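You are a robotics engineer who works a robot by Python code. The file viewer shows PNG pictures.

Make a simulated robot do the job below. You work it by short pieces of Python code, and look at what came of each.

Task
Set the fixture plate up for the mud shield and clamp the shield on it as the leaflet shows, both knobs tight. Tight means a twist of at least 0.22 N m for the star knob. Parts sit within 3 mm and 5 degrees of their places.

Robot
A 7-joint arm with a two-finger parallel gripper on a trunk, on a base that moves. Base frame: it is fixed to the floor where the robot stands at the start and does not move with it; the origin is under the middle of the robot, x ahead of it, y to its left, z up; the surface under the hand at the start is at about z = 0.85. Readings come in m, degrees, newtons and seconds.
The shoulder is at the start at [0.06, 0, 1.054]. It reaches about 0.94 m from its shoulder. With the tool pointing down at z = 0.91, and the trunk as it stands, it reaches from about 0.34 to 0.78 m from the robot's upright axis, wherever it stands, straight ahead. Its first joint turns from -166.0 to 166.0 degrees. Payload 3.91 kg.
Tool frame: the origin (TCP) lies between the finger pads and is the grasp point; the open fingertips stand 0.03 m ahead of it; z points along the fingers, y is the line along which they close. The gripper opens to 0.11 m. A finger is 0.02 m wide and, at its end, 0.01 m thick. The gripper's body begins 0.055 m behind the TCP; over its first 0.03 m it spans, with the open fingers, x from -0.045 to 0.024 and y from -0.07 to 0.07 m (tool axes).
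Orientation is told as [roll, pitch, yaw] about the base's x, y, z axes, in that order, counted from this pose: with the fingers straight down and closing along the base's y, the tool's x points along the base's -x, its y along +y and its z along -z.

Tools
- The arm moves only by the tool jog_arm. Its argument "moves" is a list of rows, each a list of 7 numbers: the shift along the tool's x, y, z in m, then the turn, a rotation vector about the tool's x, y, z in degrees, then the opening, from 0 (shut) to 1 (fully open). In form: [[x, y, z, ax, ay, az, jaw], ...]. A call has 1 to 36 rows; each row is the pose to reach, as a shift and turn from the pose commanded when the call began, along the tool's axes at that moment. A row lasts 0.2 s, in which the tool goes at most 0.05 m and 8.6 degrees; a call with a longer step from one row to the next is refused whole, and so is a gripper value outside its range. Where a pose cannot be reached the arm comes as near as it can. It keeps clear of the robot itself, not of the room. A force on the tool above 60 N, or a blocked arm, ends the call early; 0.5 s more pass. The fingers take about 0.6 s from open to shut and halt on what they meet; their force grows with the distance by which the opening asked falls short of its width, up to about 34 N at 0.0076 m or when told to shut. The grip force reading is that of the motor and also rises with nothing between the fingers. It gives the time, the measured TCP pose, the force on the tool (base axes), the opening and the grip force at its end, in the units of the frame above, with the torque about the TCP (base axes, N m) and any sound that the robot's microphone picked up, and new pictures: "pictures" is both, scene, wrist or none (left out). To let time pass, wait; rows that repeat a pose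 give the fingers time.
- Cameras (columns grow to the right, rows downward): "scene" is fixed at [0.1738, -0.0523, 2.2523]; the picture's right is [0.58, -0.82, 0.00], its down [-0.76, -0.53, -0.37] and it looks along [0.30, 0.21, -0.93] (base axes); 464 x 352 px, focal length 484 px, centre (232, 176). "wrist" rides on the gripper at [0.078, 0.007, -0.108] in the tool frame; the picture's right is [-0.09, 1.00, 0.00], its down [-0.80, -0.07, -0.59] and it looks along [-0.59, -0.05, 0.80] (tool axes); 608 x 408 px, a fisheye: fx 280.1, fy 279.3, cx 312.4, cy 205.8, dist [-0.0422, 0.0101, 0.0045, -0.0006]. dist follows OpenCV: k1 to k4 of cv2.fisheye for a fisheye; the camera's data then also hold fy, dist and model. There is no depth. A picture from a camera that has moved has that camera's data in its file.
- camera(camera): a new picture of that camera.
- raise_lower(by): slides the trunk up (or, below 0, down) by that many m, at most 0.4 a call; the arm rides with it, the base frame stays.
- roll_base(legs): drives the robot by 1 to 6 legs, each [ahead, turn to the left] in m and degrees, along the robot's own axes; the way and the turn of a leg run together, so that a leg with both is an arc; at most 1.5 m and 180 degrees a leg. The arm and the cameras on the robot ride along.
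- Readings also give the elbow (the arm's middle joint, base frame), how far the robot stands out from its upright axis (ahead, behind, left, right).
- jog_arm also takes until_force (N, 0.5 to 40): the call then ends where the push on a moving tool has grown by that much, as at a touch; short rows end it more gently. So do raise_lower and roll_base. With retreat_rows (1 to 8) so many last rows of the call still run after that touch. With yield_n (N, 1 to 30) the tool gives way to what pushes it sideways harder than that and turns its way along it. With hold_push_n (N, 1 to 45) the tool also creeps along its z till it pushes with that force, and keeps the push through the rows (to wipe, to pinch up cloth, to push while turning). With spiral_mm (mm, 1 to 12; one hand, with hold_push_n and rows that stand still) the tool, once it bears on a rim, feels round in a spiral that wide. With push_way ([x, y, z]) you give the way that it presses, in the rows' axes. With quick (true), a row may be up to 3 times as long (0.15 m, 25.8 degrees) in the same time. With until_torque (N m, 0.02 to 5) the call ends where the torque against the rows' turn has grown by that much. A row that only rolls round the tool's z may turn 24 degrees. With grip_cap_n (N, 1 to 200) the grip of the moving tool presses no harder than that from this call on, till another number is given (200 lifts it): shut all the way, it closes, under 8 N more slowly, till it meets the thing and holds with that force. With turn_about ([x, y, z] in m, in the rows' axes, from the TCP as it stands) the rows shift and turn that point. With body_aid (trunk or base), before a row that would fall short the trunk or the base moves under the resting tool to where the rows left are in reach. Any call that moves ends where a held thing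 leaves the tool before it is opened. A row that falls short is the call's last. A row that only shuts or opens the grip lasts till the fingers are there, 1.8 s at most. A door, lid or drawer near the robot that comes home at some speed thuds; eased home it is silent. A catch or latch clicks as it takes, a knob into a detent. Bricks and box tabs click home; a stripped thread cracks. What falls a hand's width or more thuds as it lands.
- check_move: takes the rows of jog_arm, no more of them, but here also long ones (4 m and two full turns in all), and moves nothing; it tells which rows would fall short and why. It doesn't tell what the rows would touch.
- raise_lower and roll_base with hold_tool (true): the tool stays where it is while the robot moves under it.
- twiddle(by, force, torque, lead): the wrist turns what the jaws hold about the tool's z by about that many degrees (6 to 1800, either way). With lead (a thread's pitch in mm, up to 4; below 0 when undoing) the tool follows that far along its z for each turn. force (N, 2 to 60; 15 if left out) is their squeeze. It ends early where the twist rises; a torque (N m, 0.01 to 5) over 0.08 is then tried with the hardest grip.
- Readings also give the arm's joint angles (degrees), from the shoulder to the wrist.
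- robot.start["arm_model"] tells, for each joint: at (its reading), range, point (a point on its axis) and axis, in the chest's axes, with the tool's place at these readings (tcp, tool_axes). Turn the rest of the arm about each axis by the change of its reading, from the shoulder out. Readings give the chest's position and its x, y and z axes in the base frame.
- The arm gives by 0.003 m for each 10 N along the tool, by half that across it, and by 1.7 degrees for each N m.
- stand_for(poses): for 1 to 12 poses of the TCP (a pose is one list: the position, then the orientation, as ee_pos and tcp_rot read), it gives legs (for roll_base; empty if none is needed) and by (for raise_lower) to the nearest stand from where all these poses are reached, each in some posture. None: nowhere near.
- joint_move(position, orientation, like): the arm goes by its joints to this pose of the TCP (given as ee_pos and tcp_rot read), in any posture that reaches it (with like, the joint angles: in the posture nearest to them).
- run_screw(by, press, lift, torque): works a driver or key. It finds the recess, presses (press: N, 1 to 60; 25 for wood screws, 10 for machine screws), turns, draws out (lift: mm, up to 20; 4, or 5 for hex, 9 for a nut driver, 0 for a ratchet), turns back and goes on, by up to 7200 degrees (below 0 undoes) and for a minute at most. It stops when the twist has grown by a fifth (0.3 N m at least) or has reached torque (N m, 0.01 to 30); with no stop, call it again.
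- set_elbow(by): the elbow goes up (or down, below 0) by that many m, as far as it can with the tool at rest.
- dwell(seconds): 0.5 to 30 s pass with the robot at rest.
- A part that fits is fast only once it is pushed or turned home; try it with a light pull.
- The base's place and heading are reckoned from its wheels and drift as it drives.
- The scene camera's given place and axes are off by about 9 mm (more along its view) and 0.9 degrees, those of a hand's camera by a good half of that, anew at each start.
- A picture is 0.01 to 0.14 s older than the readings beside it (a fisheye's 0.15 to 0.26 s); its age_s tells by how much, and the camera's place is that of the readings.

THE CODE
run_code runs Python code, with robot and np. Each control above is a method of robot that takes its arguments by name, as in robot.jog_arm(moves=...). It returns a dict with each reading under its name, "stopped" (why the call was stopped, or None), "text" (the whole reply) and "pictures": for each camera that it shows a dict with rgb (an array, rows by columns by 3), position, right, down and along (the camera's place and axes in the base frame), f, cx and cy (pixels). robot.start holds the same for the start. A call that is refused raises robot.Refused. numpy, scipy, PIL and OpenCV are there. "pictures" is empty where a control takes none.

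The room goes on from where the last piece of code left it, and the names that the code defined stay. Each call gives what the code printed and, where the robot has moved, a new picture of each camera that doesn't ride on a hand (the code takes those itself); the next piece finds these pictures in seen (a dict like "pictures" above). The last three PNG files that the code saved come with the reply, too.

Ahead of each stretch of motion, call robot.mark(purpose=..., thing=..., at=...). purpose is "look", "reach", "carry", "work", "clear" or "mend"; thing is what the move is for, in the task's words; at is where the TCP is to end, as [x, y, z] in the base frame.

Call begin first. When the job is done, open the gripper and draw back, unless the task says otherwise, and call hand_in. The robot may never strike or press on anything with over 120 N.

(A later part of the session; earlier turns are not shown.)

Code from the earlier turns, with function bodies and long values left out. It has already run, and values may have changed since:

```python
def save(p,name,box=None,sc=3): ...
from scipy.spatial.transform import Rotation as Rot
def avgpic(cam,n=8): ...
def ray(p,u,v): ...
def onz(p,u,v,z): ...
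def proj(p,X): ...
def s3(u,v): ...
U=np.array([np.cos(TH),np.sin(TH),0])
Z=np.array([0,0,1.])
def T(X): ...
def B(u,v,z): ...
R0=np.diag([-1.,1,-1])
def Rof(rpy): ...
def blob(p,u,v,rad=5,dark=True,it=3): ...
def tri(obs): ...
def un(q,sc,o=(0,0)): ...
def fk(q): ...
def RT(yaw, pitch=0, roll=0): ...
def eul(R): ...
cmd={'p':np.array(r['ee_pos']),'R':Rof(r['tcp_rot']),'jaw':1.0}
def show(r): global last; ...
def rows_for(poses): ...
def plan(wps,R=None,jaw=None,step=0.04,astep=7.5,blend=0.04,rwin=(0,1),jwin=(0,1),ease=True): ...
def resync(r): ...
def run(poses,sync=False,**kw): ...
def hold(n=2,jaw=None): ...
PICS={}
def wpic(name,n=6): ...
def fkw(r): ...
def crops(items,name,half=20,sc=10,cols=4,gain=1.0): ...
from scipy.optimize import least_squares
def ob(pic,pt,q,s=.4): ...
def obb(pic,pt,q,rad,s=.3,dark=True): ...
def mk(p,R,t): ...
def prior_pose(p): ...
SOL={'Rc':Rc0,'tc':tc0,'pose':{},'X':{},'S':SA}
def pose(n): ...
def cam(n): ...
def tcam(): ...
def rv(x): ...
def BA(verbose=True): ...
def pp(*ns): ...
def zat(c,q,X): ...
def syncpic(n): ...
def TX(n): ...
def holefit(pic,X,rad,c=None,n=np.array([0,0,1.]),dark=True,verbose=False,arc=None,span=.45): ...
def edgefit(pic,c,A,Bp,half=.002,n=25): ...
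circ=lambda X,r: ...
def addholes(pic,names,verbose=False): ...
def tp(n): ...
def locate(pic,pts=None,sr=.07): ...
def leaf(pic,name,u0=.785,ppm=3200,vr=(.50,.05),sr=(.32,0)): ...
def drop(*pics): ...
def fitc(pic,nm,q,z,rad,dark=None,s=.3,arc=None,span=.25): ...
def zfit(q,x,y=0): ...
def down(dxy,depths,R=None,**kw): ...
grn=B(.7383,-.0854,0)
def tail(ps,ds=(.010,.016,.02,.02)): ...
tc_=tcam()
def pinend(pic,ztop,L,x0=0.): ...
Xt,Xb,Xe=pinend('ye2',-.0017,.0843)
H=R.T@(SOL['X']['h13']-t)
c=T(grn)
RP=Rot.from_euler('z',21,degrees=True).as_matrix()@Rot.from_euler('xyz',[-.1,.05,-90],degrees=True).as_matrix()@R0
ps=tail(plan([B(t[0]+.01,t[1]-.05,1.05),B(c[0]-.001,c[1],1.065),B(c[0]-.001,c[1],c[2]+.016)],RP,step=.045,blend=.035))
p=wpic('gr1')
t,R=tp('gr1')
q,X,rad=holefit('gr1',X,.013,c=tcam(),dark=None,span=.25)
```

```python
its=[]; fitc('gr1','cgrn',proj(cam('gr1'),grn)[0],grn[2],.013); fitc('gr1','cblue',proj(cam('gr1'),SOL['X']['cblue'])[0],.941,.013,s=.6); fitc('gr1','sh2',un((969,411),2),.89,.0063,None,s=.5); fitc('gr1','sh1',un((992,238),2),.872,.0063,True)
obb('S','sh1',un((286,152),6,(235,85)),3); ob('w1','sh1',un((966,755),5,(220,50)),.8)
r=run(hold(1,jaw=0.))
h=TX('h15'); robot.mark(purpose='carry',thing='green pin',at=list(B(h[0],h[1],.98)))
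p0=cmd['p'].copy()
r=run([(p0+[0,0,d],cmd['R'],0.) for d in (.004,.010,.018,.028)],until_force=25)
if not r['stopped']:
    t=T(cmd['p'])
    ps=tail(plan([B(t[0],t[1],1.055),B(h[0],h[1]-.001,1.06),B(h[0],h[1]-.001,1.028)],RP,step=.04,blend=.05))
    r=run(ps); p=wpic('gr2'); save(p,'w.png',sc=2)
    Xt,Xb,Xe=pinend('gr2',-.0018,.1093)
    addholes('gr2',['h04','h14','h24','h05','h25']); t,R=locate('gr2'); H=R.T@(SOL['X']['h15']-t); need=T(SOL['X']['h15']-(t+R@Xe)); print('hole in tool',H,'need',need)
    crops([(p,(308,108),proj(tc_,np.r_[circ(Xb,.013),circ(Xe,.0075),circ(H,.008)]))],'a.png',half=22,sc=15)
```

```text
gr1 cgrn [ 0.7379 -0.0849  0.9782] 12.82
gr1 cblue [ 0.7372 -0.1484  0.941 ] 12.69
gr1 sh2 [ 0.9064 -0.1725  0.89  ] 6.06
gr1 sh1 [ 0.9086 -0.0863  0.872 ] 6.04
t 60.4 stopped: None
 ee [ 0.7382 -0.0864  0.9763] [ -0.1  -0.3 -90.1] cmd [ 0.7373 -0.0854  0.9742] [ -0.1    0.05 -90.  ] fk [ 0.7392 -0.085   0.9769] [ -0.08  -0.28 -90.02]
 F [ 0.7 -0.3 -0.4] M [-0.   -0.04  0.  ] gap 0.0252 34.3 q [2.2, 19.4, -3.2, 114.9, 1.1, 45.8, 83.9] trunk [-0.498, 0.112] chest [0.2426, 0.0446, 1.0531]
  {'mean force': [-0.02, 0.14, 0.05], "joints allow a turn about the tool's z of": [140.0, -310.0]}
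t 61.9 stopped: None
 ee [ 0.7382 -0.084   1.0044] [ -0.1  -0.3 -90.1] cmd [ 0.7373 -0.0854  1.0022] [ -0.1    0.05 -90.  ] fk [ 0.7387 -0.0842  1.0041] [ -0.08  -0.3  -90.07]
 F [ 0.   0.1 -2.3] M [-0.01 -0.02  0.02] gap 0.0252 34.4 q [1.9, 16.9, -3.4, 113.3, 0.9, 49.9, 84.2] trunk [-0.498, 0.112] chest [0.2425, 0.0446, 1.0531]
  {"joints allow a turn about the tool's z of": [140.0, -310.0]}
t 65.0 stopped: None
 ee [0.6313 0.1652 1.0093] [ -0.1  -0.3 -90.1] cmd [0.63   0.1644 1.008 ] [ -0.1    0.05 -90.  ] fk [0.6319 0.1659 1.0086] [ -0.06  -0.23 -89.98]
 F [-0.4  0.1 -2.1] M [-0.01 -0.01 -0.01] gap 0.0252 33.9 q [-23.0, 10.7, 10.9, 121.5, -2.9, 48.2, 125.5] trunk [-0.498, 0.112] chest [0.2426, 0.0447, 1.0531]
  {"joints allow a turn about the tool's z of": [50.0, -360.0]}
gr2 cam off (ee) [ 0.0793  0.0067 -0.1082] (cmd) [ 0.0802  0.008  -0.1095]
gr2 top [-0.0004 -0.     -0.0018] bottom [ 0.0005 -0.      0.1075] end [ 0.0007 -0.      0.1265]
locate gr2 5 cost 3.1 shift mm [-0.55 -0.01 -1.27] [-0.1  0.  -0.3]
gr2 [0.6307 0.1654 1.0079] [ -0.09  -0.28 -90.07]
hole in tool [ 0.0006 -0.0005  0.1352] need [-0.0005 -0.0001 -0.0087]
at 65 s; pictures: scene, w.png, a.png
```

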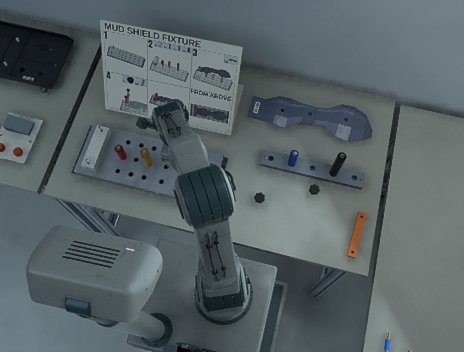

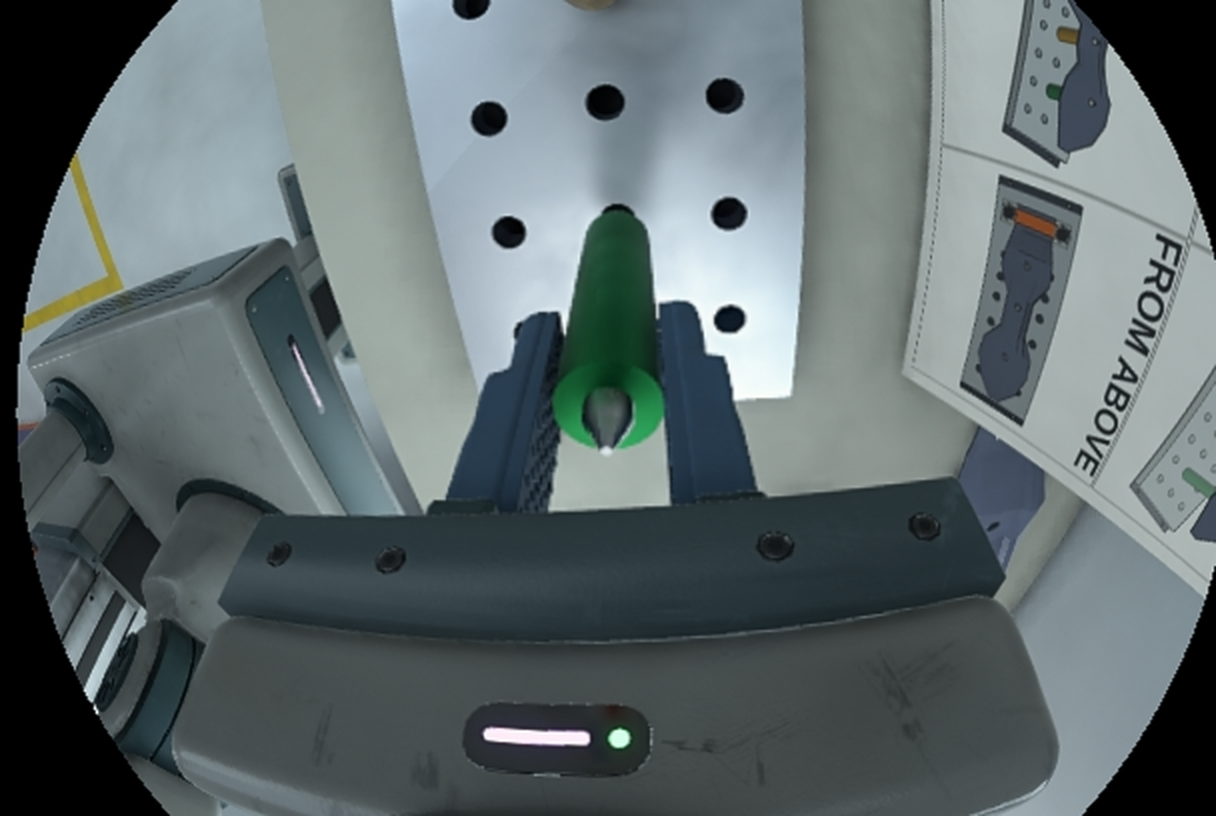

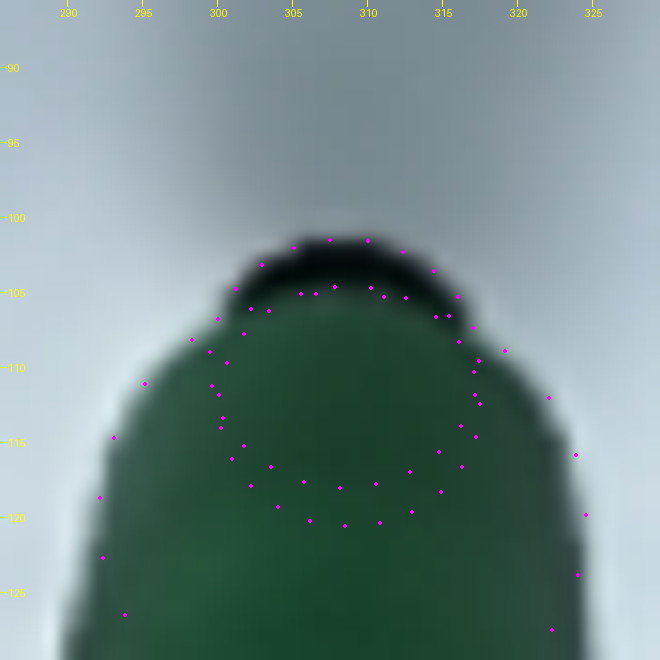

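```python
r=down((-.0002,.0001),[.002,.005,.008,.011,.014,.018,.022,.026,.029,.032,.035],until_force=8)
p=wpic('gr3'); addholes('gr3',['h04','h14','h24','h05','h25']); t,R=locate('gr3'); print('hole in tool',R.T@(SOL['X']['h15']-t)); pinend('gr3',-.0018,.1093); save(p,'w.png',(200,60,420,260),5)
```

```text
t 67.8 stopped: stopped in row 11: the force on the tool changed by as much as was asked; the commanded pose now lies on the row's line, as far along as the tool got
 ee [0.6307 0.165  0.9803] [  0.1  -0.2 -90.1] cmd [0.6298 0.1645 0.9803] [ -0.1    0.05 -90.  ] fk [0.6303 0.1644 0.9805] [  0.03  -0.25 -90.05]
 F [1.  0.8 1.2] M [ 0.01 -0.04  0.  ] gap 0.0252 34.4 q [-23.5, 13.3, 10.5, 123.6, -3.8, 43.5, 126.4] trunk [-0.498, 0.112] chest [0.2422, 0.0438, 1.0527]
  {"joints allow a turn about the tool's z of": [50.0, -360.0], 'stopped in row 11': "the force on the tool changed by as much as was asked; the commanded pose now lies on the row's line, as far along as the tool got"}
gr3 cam off (ee) [ 0.079   0.0066 -0.1083] (cmd) [ 0.0796  0.0076 -0.1083]
locate gr3 5 cost 1.1 shift mm [-0.09 -0.06 -0.4 ] [-0.  -0.  -0.1]
gr3 [0.6303 0.1648 0.98  ] [  0.07  -0.22 -90.09]
hole in tool [ 0.001  -0.0004  0.1073]
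gr3 top [-0.0004 -0.     -0.0018] bottom [ 0.0004 -0.0004  0.1075] end [ 0.0005 -0.0005  0.1265]
at 68 s; pictures: scene, w.png
```

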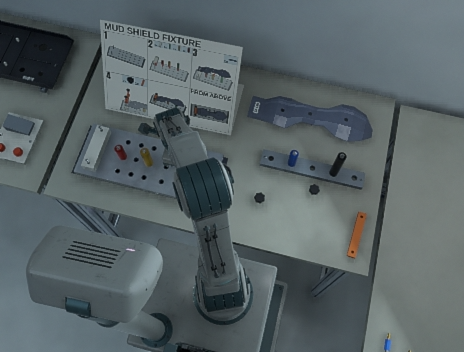

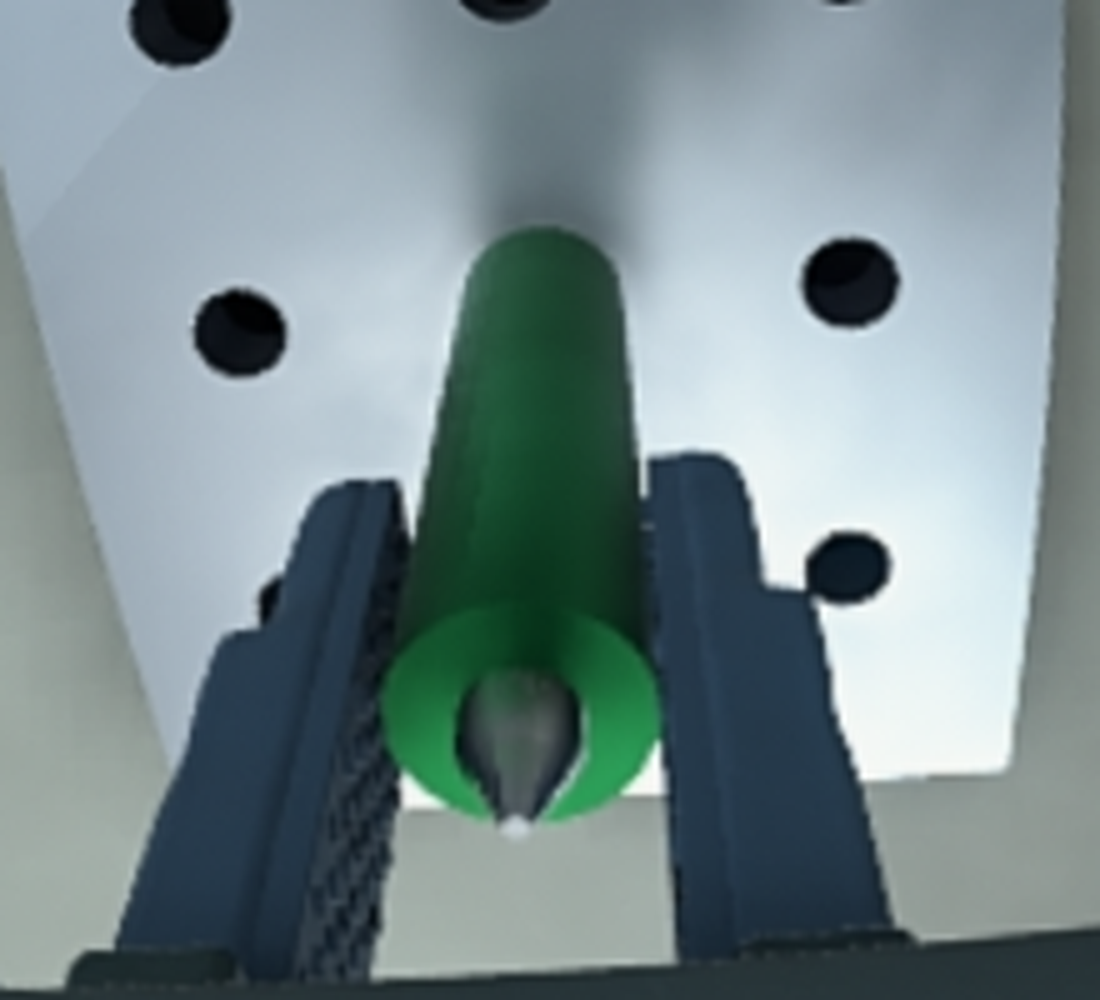

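```python
drop('ye3','gr3','rd6')
BA(False); pp('sh1','sh2','sh3','cgrn','cyel','cred','h11','h13','h15')
print([np.linalg.norm(SOL['X'][a]-SOL['X'][b]) for a,b in(('sh1','sh2'),('sh2','sh3'))])
crops([(PICS['rd1'],(503,75)),(PICS['rd2'],(540,110)),(PICS['gr1'],(482,190)),(PICS['w1'],(370,205))],'a.png',half=65,sc=5,cols=2,gain=1.4)
crops([(PICS['gr1'],(485,70)),(PICS['sp1'],(560,160)),(PICS['sp3'],(80,285)),(PICS['ye1'],(520,80))],'b.png',half=80,sc=4,cols=2,gain=1.4)
```

```text
cost 84.9 dof 321 rot deg [-1.2  -0.7   0.14] tc [ 0.0774  0.0126 -0.1053] sd mm [0.37 0.19 1.11] finger [-0.11  1.06 -0.22]
sh1 [ 0.9078 -0.0859  0.8744] [1.6 0.6 2.2]
sh2 [ 0.9078 -0.1728  0.8906] [0.9 0.5 1.4]
sh3 [ 0.907  -0.2851  0.9042] [0.8 0.5 1.4]
cgrn [ 0.7383 -0.0857  0.978 ] [0.4 0.5 1.2]
cyel [ 0.7361 -0.3456  0.9534] [0.5 0.6 1.4]
cred [ 0.7372 -0.2156  0.9281] [0.3 0.4 1.2]
h11 [0.6314 0.36   0.8726] [0.3 0.3 1.2]
h13 [0.6309 0.2749 0.8726] [0.3 0.3 1.2]
h15 [0.6301 0.1653 0.8727] [0.3 0.4 1.2]
[np.float64(0.08843062791493209), np.float64(0.11316633963356373)]
at 68 s; pictures: a.png, b.png
```

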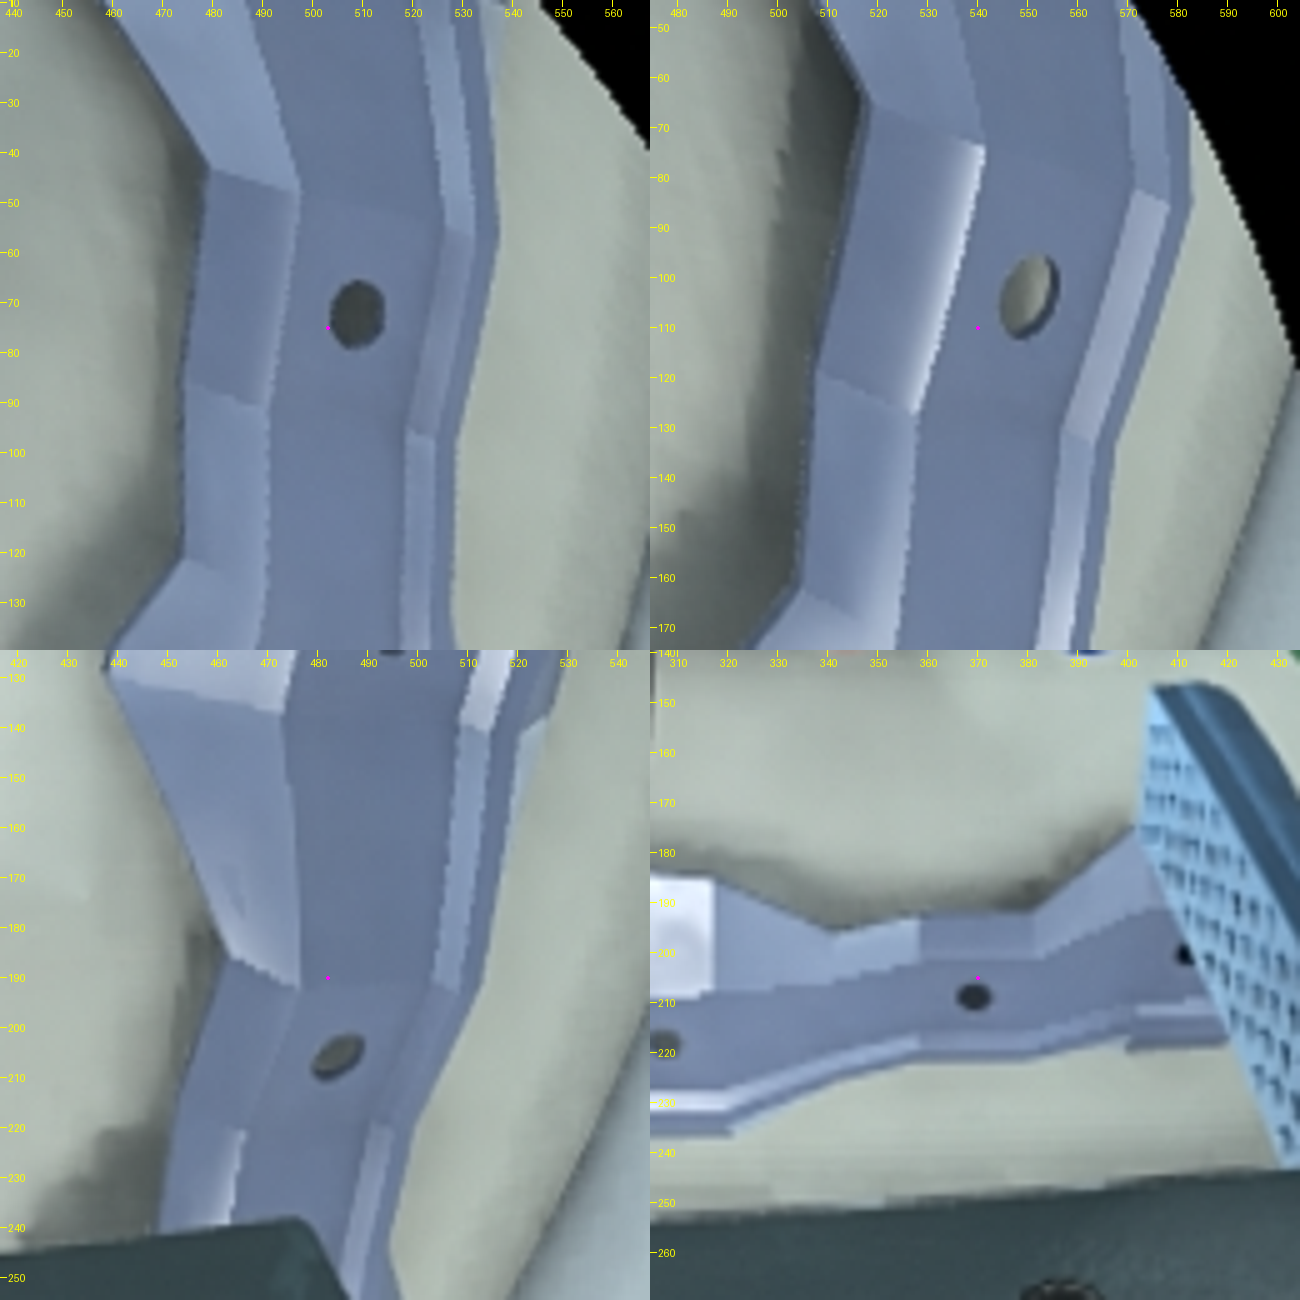

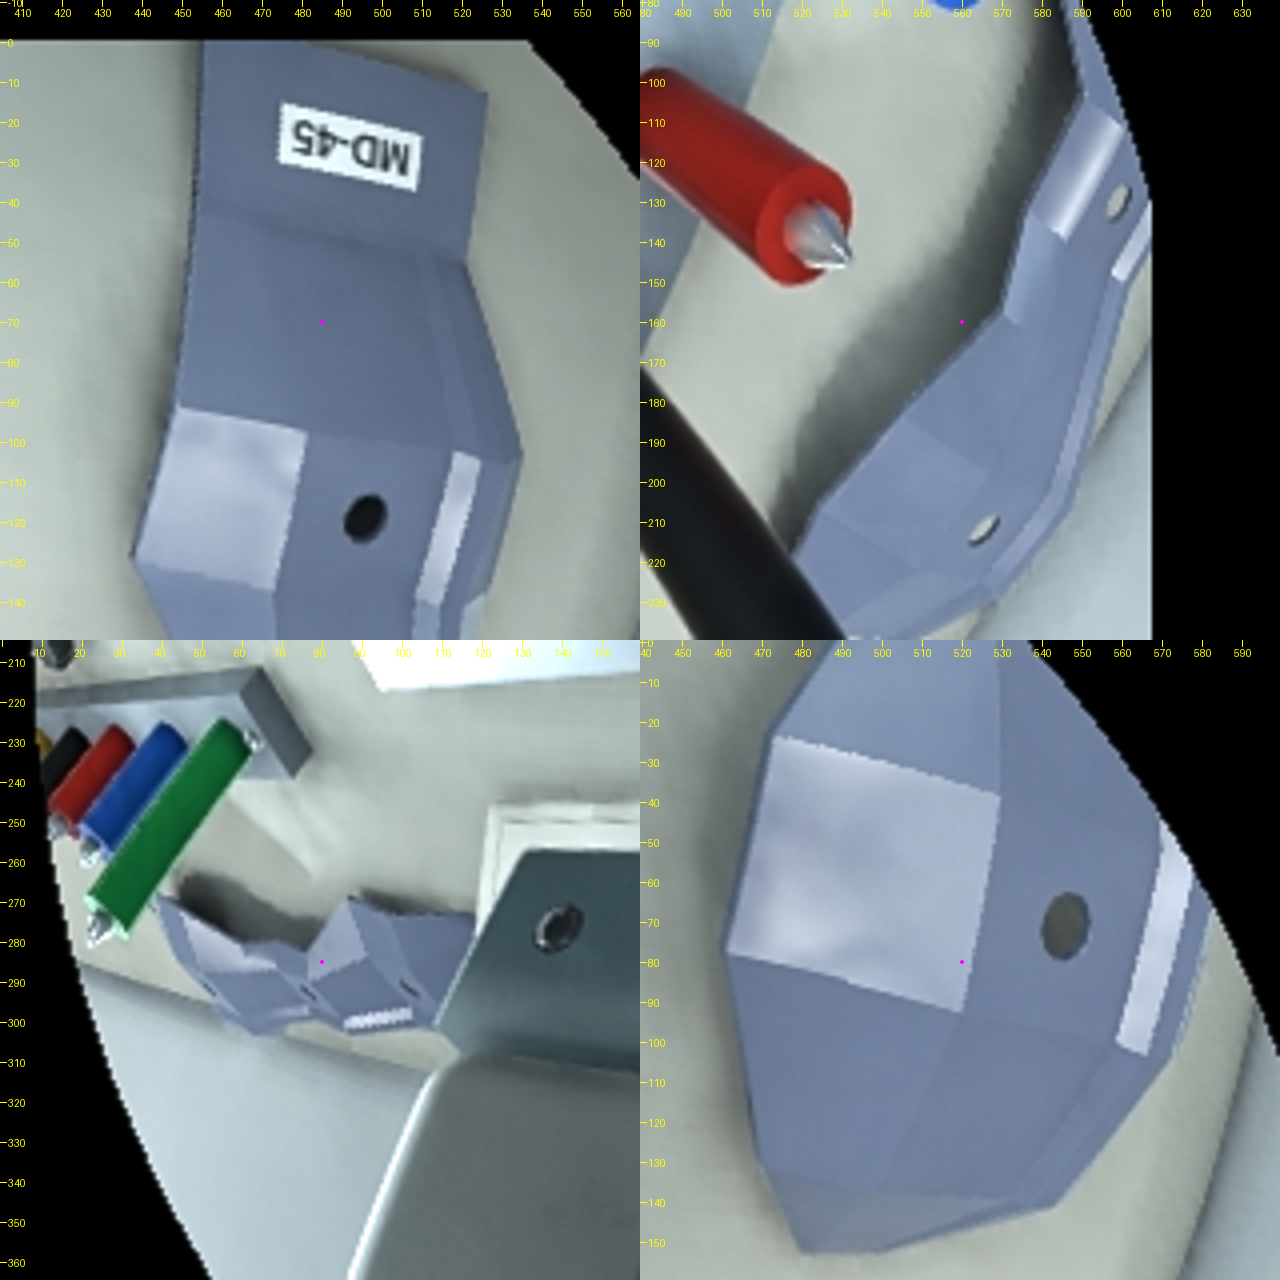

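```python
D={'rd1':[(479.3,43),(474.5,86.5),(474,121.5),(497.3,47.5),(491,91),(537.4,56),(528.8,98)],'rd2':[(518,65),(507.6,119),(505,163),(541.5,74),(528.5,127.3),(583,86),(567.3,133.5)],'gr1':[(462,186),(452,214),None,(476.3,192.5),(465.5,221),(513,192),(499,219)],'w1':[(381,191.5),(358.5,192.3),(341,195.5),(381.5,201),(358.5,201.5),(381,222),(358,222.3)]}
for i,nm in enumerate(['A','B','C','a','b','fA','fB']):
    X,e=tri([(cam(k),np.array(v[i])) for k,v in D.items() if v[i]]); print(nm,T(X),e)
    for k,v in D.items():
        if v[i]: ob(k,'s_'+nm,v[i],.8)
for nm,o in dict(lobe2a=[('ye1',(472.5,23)),('w1',un((490,680),5,(220,50))),('rd1',un((1108,403),2.5))],lobe2b=[('ye1',(461,77)),('w1',un((367,671),5,(220,50)))],lobe1=[('gr1',(437.5,128.5)),('sp3',(86.5,268))],tabfar=[('gr1',(526.3,12.5)),('S',un((108,66),6,(235,85)))],tabnear=[('w1',un((1210,625),5,(220,50))),('S',un((74,189),6,(235,85)))],tail=[('ye1',(480,152.5)),('w1',un((196,750),5,(220,50)))]).items():
    X,e=tri([(cam(k),np.array(q)) for k,q in o]); print(nm,T(X),e)
t=T(cmd['p']); c=TX('sh2')
robot.mark(purpose='clear',thing='green pin',at=list(B(t[0],t[1],1.04)))
ps=hold(1,jaw=.45); cmd['jaw']=.45
r=run(ps+[(cmd['p']+[0,0,d],cmd['R'],.45) for d in (.015,.04,.06)])
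robot.mark(purpose='reach',thing='mud shield',at=list(B(c[0],c[1],.897)))
RS=rv(U*np.radians(5.1))@RP
print(T(RS[:,0]))
ps=tail(plan([B(t[0]+.02,t[1]-.05,1.075),B(.80,-.14,1.075),B(c[0]-.002,c[1]-.008,1.05),B(c[0]-.002,c[1]-.005,.975)],RS,jaw=.85,step=.045,blend=.04))
print(robot.check_move(moves=rows_for(ps))['text'])
r=run(ps); p=wpic('sh_1'); save(p,'w.png',sc=2.5)
```

```text
A [ 0.8775 -0.1514  0.883 ] [array([-1.1, -0.2]), array([0.1, 0.5]), array([-0.2, -0.3]), array([0.1, 0.7])]
B [ 0.8787 -0.1916  0.8776] [array([-0.9, -0.7]), array([-0.5, -0.1]), array([0.7, 0.4]), array([-0.1,  0.2])]
C [ 0.8786 -0.2231  0.8852] [array([-0.4, -0.3]), array([-1.2, -0. ]), array([0.1, 0.7])]
a [ 0.8892 -0.1521  0.8945] [array([-0.7,  0.1]), array([-0.5, -0.4]), array([0.3, 0.1]), array([0.1, 0.3])]
b [ 0.8906 -0.1924  0.8889] [array([-0.3,  0.2]), array([-0.9, -0. ]), array([0.5, 0.1]), array([0.2, 0.2])]
fA [ 0.9339 -0.1518  0.8984] [array([-0.2,  0.5]), array([ 0.3, -1.1]), array([0.3, 0.3]), array([-0.2, -0.2])]
fB [ 0.9364 -0.1937  0.8911] [array([-0.4,  0. ]), array([-0.5,  0.1]), array([1.1, 0.4]), array([ 0.1, -0.3])]
lobe2a [ 0.8509 -0.2625  0.8869] [array([ 0.5, -0.7]), array([-0.4, -0.2]), array([ 0.1, -0. ])]
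lobe2b [ 0.8431 -0.3023  0.8875] [array([0.4, 0.7]), array([ 0.3, -0.2])]
lobe1 [ 0.854  -0.1039  0.8573] [array([-0.5,  0.2]), array([0.1, 0.2])]
tabfar [0.9447 0.0202 0.8594] [array([0. , 0.7]), array([-0.2, -0. ])]
tabnear [0.8668 0.0203 0.858 ] [array([-0. ,  0.3]), array([-0.1,  0.2])]
tail [ 0.8948 -0.3798  0.8513] [array([1. , 0.3]), array([-0. , -0.5])]
t 69.3 stopped: None
 ee [0.6307 0.1663 1.04  ] [  0.1  -0.3 -90. ] cmd [0.6298 0.1645 1.0403] [ -0.1    0.05 -90.  ] fk [0.6309 0.1655 1.0401] [  0.1   -0.23 -90.07]
 F [-0.3  0.3  0.3] M [ 0.02  0.   -0.01] gap 0.0494 0.1 q [-23.1, 7.8, 10.7, 119.1, -2.1, 53.3, 124.9] trunk [-0.498, 0.112] chest [0.2423, 0.0439, 1.0528]
  {"joints allow a turn about the tool's z of": [50.0, -360.0]}
[-0.      0.996   0.0898]
every row is in reach
t 72.9 stopped: None
 ee [ 0.909  -0.1765  0.957 ] [ -0.3   5.2 -89.8] cmd [ 0.9058 -0.1778  0.955 ] [ -0.1    5.15 -90.  ] fk [ 0.9085 -0.1782  0.9568] [ -0.32   5.12 -89.76]
 F [ 0.6  0.2 -0.9] M [-0.02  0.02 -0.02] gap 0.0946 0.1 q [10.6, 45.9, -5.5, 72.0, 9.8, 64.2, 70.7] trunk [-0.498, 0.112] chest [0.2425, 0.0437, 1.0528]
  {"joints allow a turn about the tool's z of": [120.0, -280.0]}
sh_1 cam off (ee) [ 0.0795  0.0066 -0.1085] (cmd) [ 0.0809  0.0098 -0.1104]
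at 73 s; pictures: scene, w.png
```

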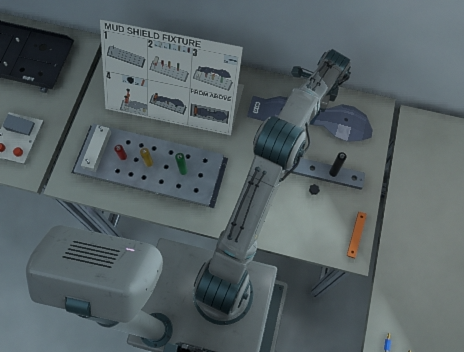

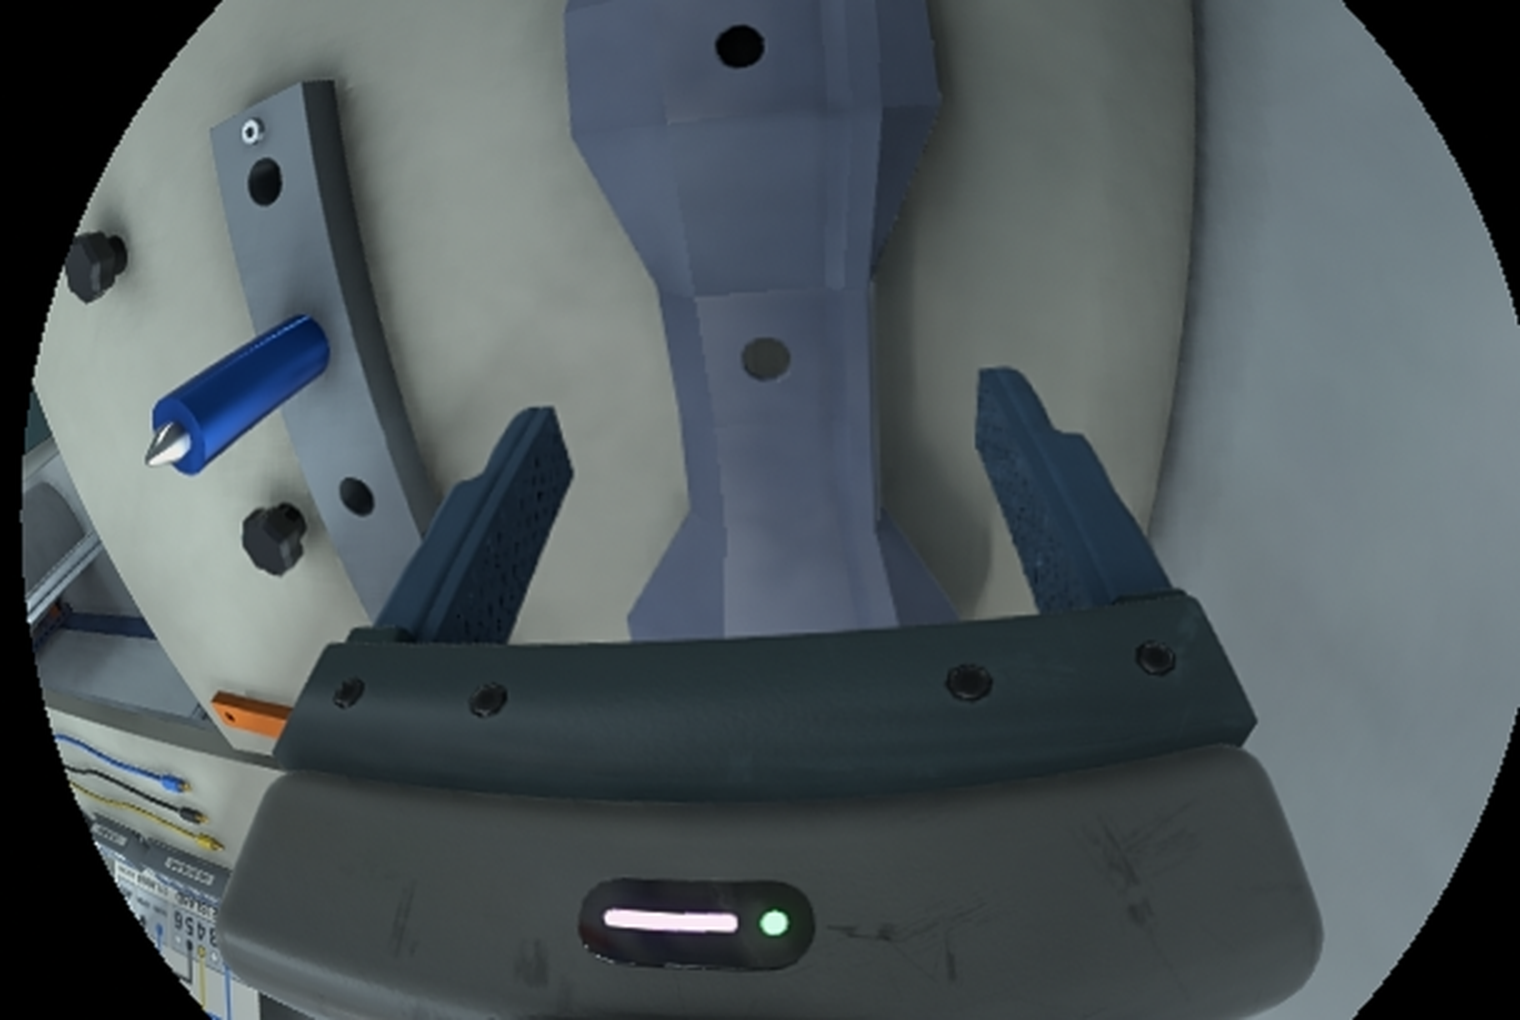

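```python
nS=rv(U*np.radians(5.6))@Z; its=[]
for nm,q in(('sh1',(740,46)),('sh2',(765,359))):
    qq,X,rad=holefit('sh_1',onz(cam('sh_1'),*un(q,2.5),SOL['X'][nm][2]),.0065,n=nS,dark=None,span=.3); ob('sh_1',nm,qq,.25); print(nm,T(X),rad); its.append((p,qq,proj(cam('sh_1'),circ(X,rad))))
fitc('sh_1','cblue',un((178,433),2.5),.941,.013,s=.6); ob('sh_1','tblue',un((148,462),2.5),.7)
ob('sh_1','s_A',un((658,291),2.5),.8); ob('sh_1','s_a',un((696,297),2.5),.8); ob('sh_1','s_C',un((689,508),2.5),.8)
BA(False); pp('sh1','sh2','sh3','s_A','s_B','s_C','s_a','s_b'); t,R=tp('sh_1')
print([np.linalg.norm(SOL['X'][a]-SOL['X'][b]) for a,b in(('sh1','sh2'),('sh2','sh3'))])
c=cam('sh_1'); print(T(onz(c,*un((875,275),2.5),SOL['X']['s_A'][2])),T(onz(c,*un((882,507),2.5),SOL['X']['s_C'][2])),T(onz(c,*un((572,136),2.5),.8573)),T(onz(c,*un((941,104),2.5),.8573)))
d=TX('sh3')-TX('sh1'); print('slope',np.degrees(np.arctan2(d[2],-d[1])),'yaw',np.degrees(np.arctan2(d[1],d[0])))
its+=[(p,(350,115)),(p,(350,200))]
crops(its,'a.png',half=25,sc=8,cols=3,gain=1.4)
```

```text
sh1 [ 0.9082 -0.0853  0.8744] 0.006338346488776485
sh2 [ 0.9073 -0.1721  0.8906] 0.006561204661176551
sh_1 cblue [ 0.7398 -0.1498  0.941 ] 12.8
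cost 110.1 dof 368 rot deg [-1.23 -0.7   0.12] tc [ 0.0775  0.0126 -0.1055] sd mm [0.36 0.19 1.1 ] finger [-0.1   1.13 -0.31]
  big rd2 {'s_A': array([0.4, 1. ])}
  big sh_1 {'s_C': array([0.3, 1.3])}
sh1 [ 0.9081 -0.0856  0.8745] [0.4 0.4 1.3]
sh2 [ 0.9072 -0.1725  0.8912] [0.4 0.4 1.2]
sh3 [ 0.907  -0.285   0.9042] [0.7 0.4 1.3]
s_A [ 0.8787 -0.1517  0.8819] [0.6 0.5 1.4]
s_B [ 0.8793 -0.1918  0.8772] [1.3 0.6 2. ]
s_C [ 0.878  -0.2221  0.8862] [0.7 0.6 1.5]
s_a [ 0.8909 -0.1525  0.893 ] [0.6 0.5 1.4]
s_b [ 0.8905 -0.1921  0.8894] [1.3 0.6 1.8]
sh_1 [ 0.9086 -0.1772  0.9575] [ -0.32   5.16 -89.78]
[np.float64(0.0885017801941056), np.float64(0.11327475348913396)]
[ 0.9386 -0.1533  0.8819] [ 0.9378 -0.2252  0.8862] [ 0.8536 -0.1035  0.8573] [ 0.9639 -0.1051  0.8573]
slope 8.456265935774507 yaw -90.29696788052212
at 73 s; pictures: a.png
```

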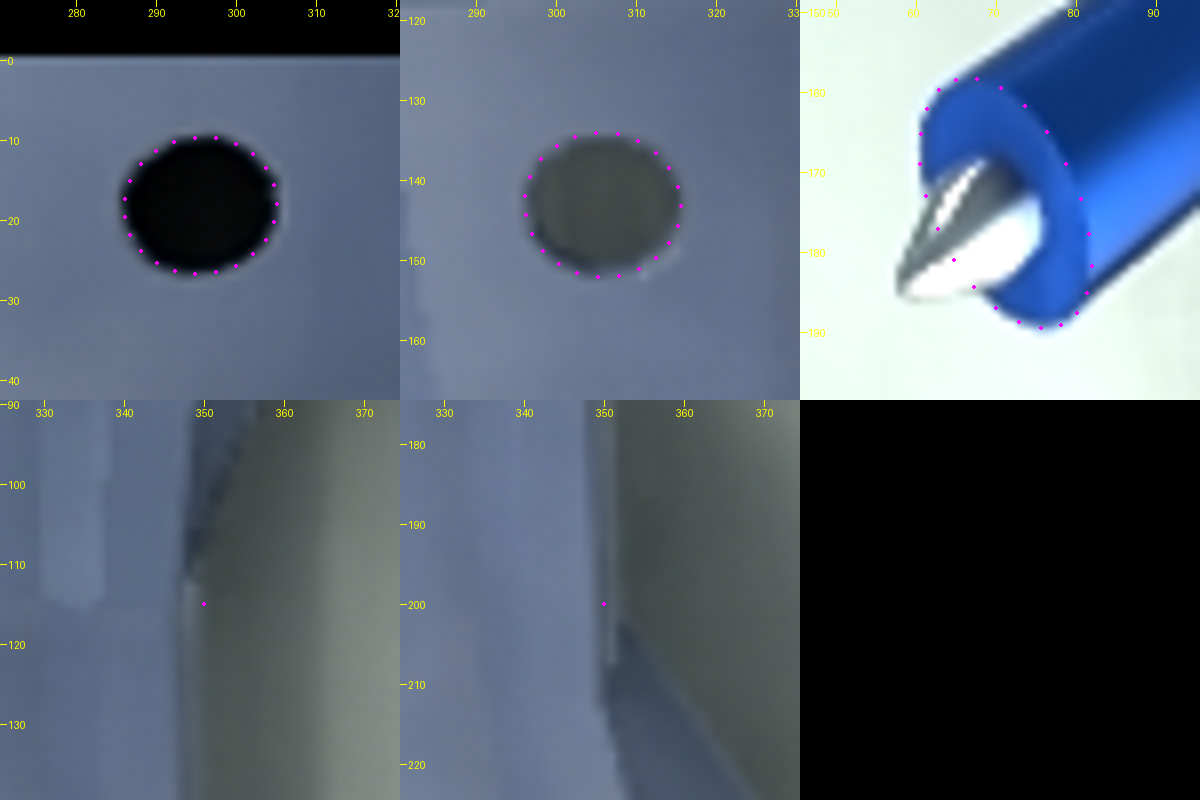

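```python
def RE(r_,p_,y_): return Rot.from_euler('xyz',[r_,p_,y_+21],degrees=True).as_matrix()@R0
g=B(.9061,-.1730,.8902); Rg=RE(0,6.1,-90.35)
ps=plan([g+[0,0,.014]],Rg,jaw=.72,step=.02,rwin=(0,.6))+[(g+[0,0,d],Rg,.72) for d in(.007,.002,0,0)]
r=run(ps); p=wpic('sh_2')
t,R=tp('sh_2'); print([R.T@(SOL['X'][k]-t) for k in('sh1','sh2','sh3')]); tc_=tcam()
for k in('sh1','sh2'):
    q,X,rad=holefit('sh_2',R.T@(SOL['X'][k]-t),.0064,c=tc_,dark=None,span=.35); print(k,X,rad); ob('sh_2',k,q,.3)
save(p,'w.png',sc=2)
```

```text
t 74.9 stopped: None
 ee [ 0.9073 -0.1727  0.8916] [  0.1   5.9 -90.2] cmd [ 0.9061 -0.173   0.8902] [ -0.     6.1  -90.35] fk [ 0.9069 -0.1732  0.8913] [  0.02   5.78 -90.24]
 F [-0.8 -0.  -0.7] M [ 0.02  0.02 -0.03] gap 0.0785 0.1 q [10.7, 50.2, -4.9, 75.4, 11.3, 56.4, 69.8] trunk [-0.498, 0.112] chest [0.2423, 0.0437, 1.0528]
  {"joints allow a turn about the tool's z of": [120.0, -280.0]}
sh_2 cam off (ee) [ 0.0799  0.0068 -0.1087] (cmd) [ 0.0803  0.0079 -0.11  ]
sh_2 [ 0.9069 -0.1727  0.8916] [  0.07   5.85 -90.22]
[array([0.0849, 0.0008, 0.0259]), array([0.0002, 0.0003, 0.0005]), array([-0.1105,  0.0005, -0.024 ])]
sh1 [0.0855 0.0001 0.0259] 0.006445585294997463
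sh2 [-0.0009 -0.0003  0.0005] 0.006567070594967597
at 75 s; pictures: scene, w.png
```

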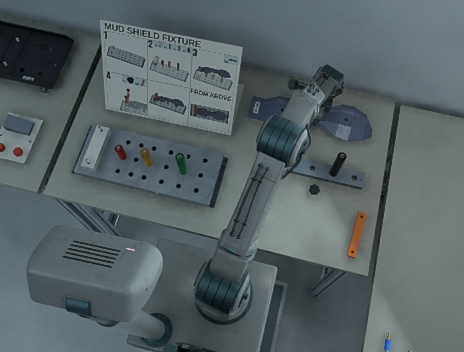

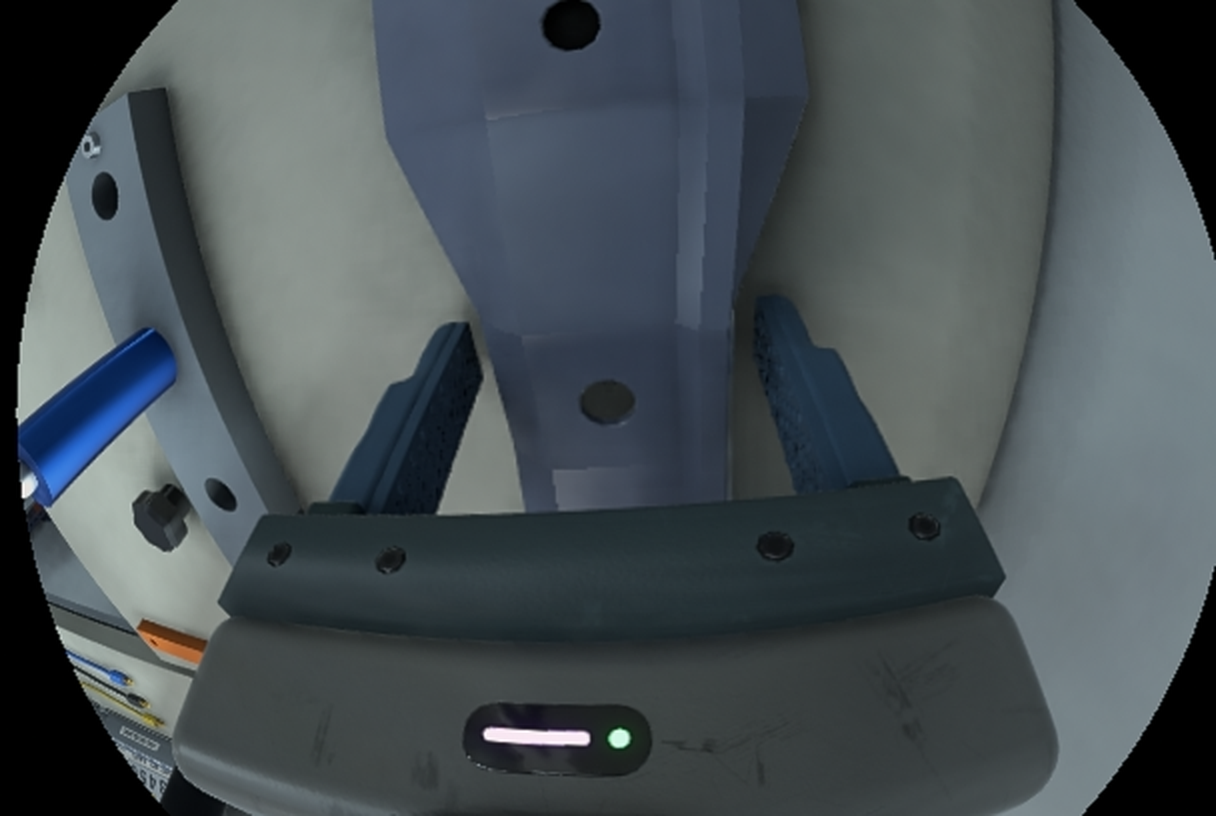

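```python
r=run(hold(1,jaw=0.),grip_cap_n=26)
h=TX('h13'); robot.mark(purpose='carry',thing='mud shield',at=list(B(h[0],h[1],.96)))
p0=cmd['p'].copy()
r=run([(p0+[0,0,d],cmd['R'],0.) for d in (.005,.015,.032,.055,.08)]); p=wpic('sh_3')
for k,X in(('sh1',[0.0855,0.0001,0.0259]),('sh2',[-0.0009,-0.0003,0.0005])):
    q,X,rad=holefit('sh_3',X,.0064,c=tc_,dark=None,span=.35); print(k,X,rad)
save(p,'w.png',sc=2)
```

```text
t 76.1 stopped: None
 ee [ 0.9076 -0.1726  0.8914] [  0.1   5.9 -90.2] cmd [ 0.9061 -0.173   0.8902] [ -0.     6.1  -90.35] fk [ 0.9073 -0.1733  0.8906] [  0.02   5.78 -90.23]
 F [-0.2 -0.8  1. ] M [-0.04 -0.04  0.02] gap 0.0586 23.4 q [10.7, 50.3, -4.9, 75.3, 11.3, 56.4, 69.8] trunk [-0.498, 0.112] chest [0.2423, 0.0437, 1.0528]
  {'mean force': [0.3, 0.04, 0.43], "joints allow a turn about the tool's z of": [120.0, -280.0]}
t 77.6 stopped: None
 ee [ 0.9085 -0.1742  0.973 ] [  0.1   5.9 -90.2] cmd [ 0.9061 -0.173   0.9702] [ -0.     6.1  -90.35] fk [ 0.908  -0.1755  0.9718] [ -0.03   5.76 -90.28]
 F [-0.1 -0.2 -1.1] M [ 0.02 -0.01  0.03] gap 0.0586 23.9 q [11.4, 44.6, -4.1, 71.7, 9.3, 65.5, 71.8] trunk [-0.498, 0.112] chest [0.2426, 0.0437, 1.0523]
  {"joints allow a turn about the tool's z of": [120.0, -280.0]}
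sh_3 cam off (ee) [ 0.0796  0.0071 -0.1071] (cmd) [ 0.0787  0.0096 -0.11  ]
sh1 [ 0.0851 -0.0004  0.0259] 0.006461755936372859
sh2 [ 0.0001 -0.0007  0.0005] 0.0060524317021942685
at 78 s; pictures: scene, w.png
```

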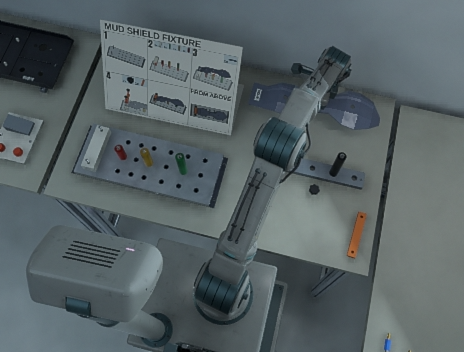

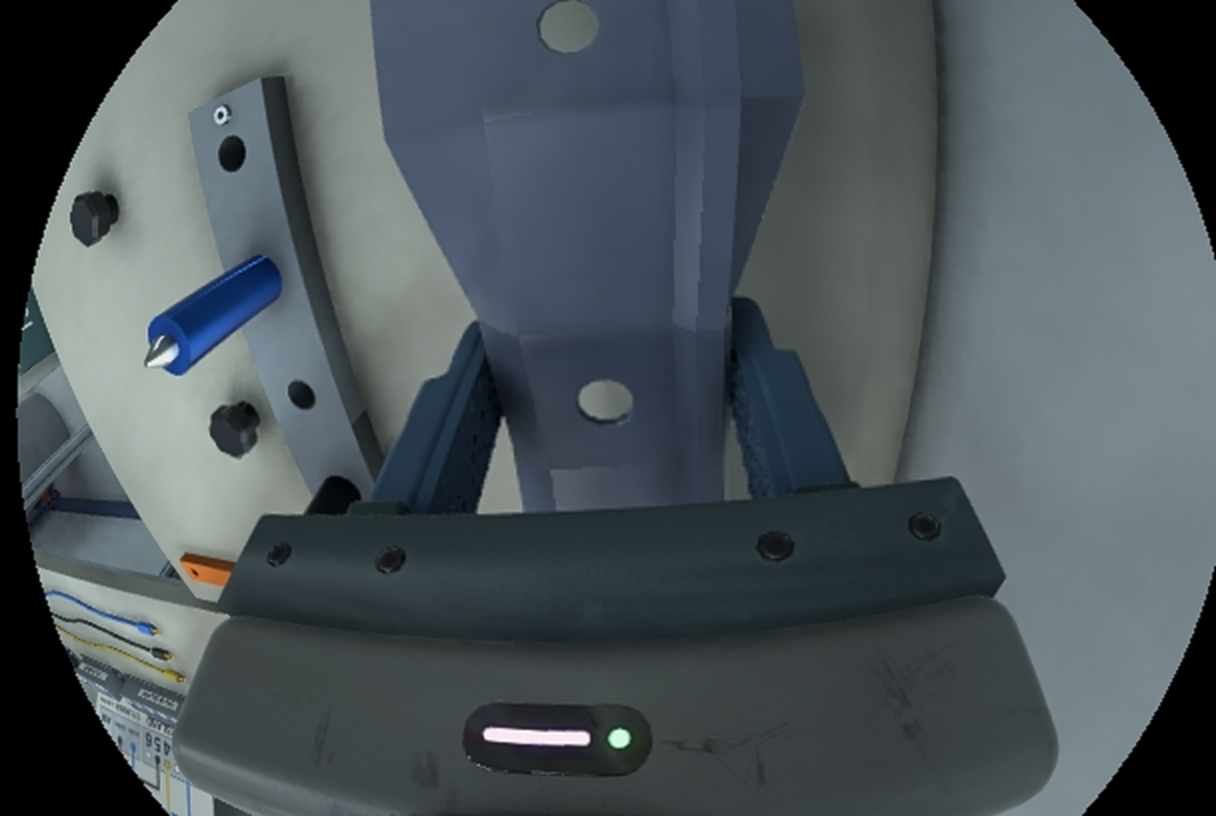

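```python
h=TX('h13'); t=T(cmd['p']); Rg=RE(0,.15,-90.45)
ps=tail(plan([B(t[0],t[1]-.003,1.095),B(.645,-.165,1.10),B(h[0]-.0003,h[1]-.0006,1.09),B(h[0]-.0003,h[1]-.0006,1.002)],Rg,step=.036,blend=.07,rwin=(0,.3)))
print(len(ps)); print(np.array([T(q[0]) for q in ps])[::2])
r=run(ps); p=wpic('sh_4'); t,R=tp('sh_4')
for k,X in(('sh1',[0.0855,0.0001,0.0259]),('sh2',[-0.0009,-0.0003,0.0005])):
    q,X,rad=holefit('sh_4',X,.0064,c=tc_,dark=None,span=.35); print(k,X,rad)
TIP={k:SOL['X'][k]+[0,0,L+.0165] for k,L in(('h11',.0593),('h13',.0843),('h15',.1093))}
print({k:R.T@(X-t) for k,X in TIP.items()})
save(p,'w.png',sc=2); crops([(p,(284,16),proj(cam('sh_4'),TIP['h11'])),(p,(302,200),proj(cam('sh_4'),TIP['h13']))],'a.png',half=22,sc=12)
```

```text
29
[[ 0.9061 -0.1735  0.9896]
 [ 0.9018 -0.175   1.0595]
 [ 0.8463 -0.1735  1.0957]
 [ 0.776  -0.1705  1.0975]
 [ 0.7056 -0.1671  1.0988]
 [ 0.6499 -0.1301  1.0991]
 [ 0.6416 -0.0607  1.0976]
 [ 0.6393  0.0097  1.096 ]
 [ 0.6369  0.0801  1.0944]
 [ 0.6346  0.1505  1.0928]
 [ 0.6323  0.2208  1.0904]
 [ 0.6306  0.2738  1.053 ]
 [ 0.6305  0.2744  1.002 ]
 [ 0.6305  0.2744  0.986 ]
 [ 0.6305  0.2744  0.982 ]]
t 83.5 stopped: None
 ee [0.632  0.2726 0.9827] [  0.    0.2 -90.4] cmd [0.6305 0.2744 0.982 ] [  0.     0.15 -90.45] fk [0.632  0.2718 0.9823] [  0.01   0.07 -90.35]
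 F [-0.  -0.3 -1.3] M [ 0.02 -0.01  0.  ] gap 0.0586 23.7 q [-28.5, 22.1, 18.9, 110.8, -9.3, 48.5, 142.5] trunk [-0.498, 0.112] chest [0.2423, 0.0439, 1.0523]
  {"joints allow a turn about the tool's z of": [90.0, -360.0]}
sh_4 cam off (ee) [ 0.08    0.0071 -0.1076] (cmd) [ 0.0783  0.0085 -0.1083]
sh_4 [0.6318 0.2726 0.9825] [  0.     0.15 -90.38]
sh1 [ 0.0852 -0.0005  0.0259] 0.006359961075527749
sh2 [-0.     -0.0007  0.0005] 0.006067622482309008
{'h11': array([ 0.0874, -0.001 ,  0.0341]), 'h13': array([ 0.0024, -0.001 ,  0.009 ]), 'h15': array([-0.1072, -0.001 , -0.0165])}
at 84 s; pictures: scene, w.png, a.png
```

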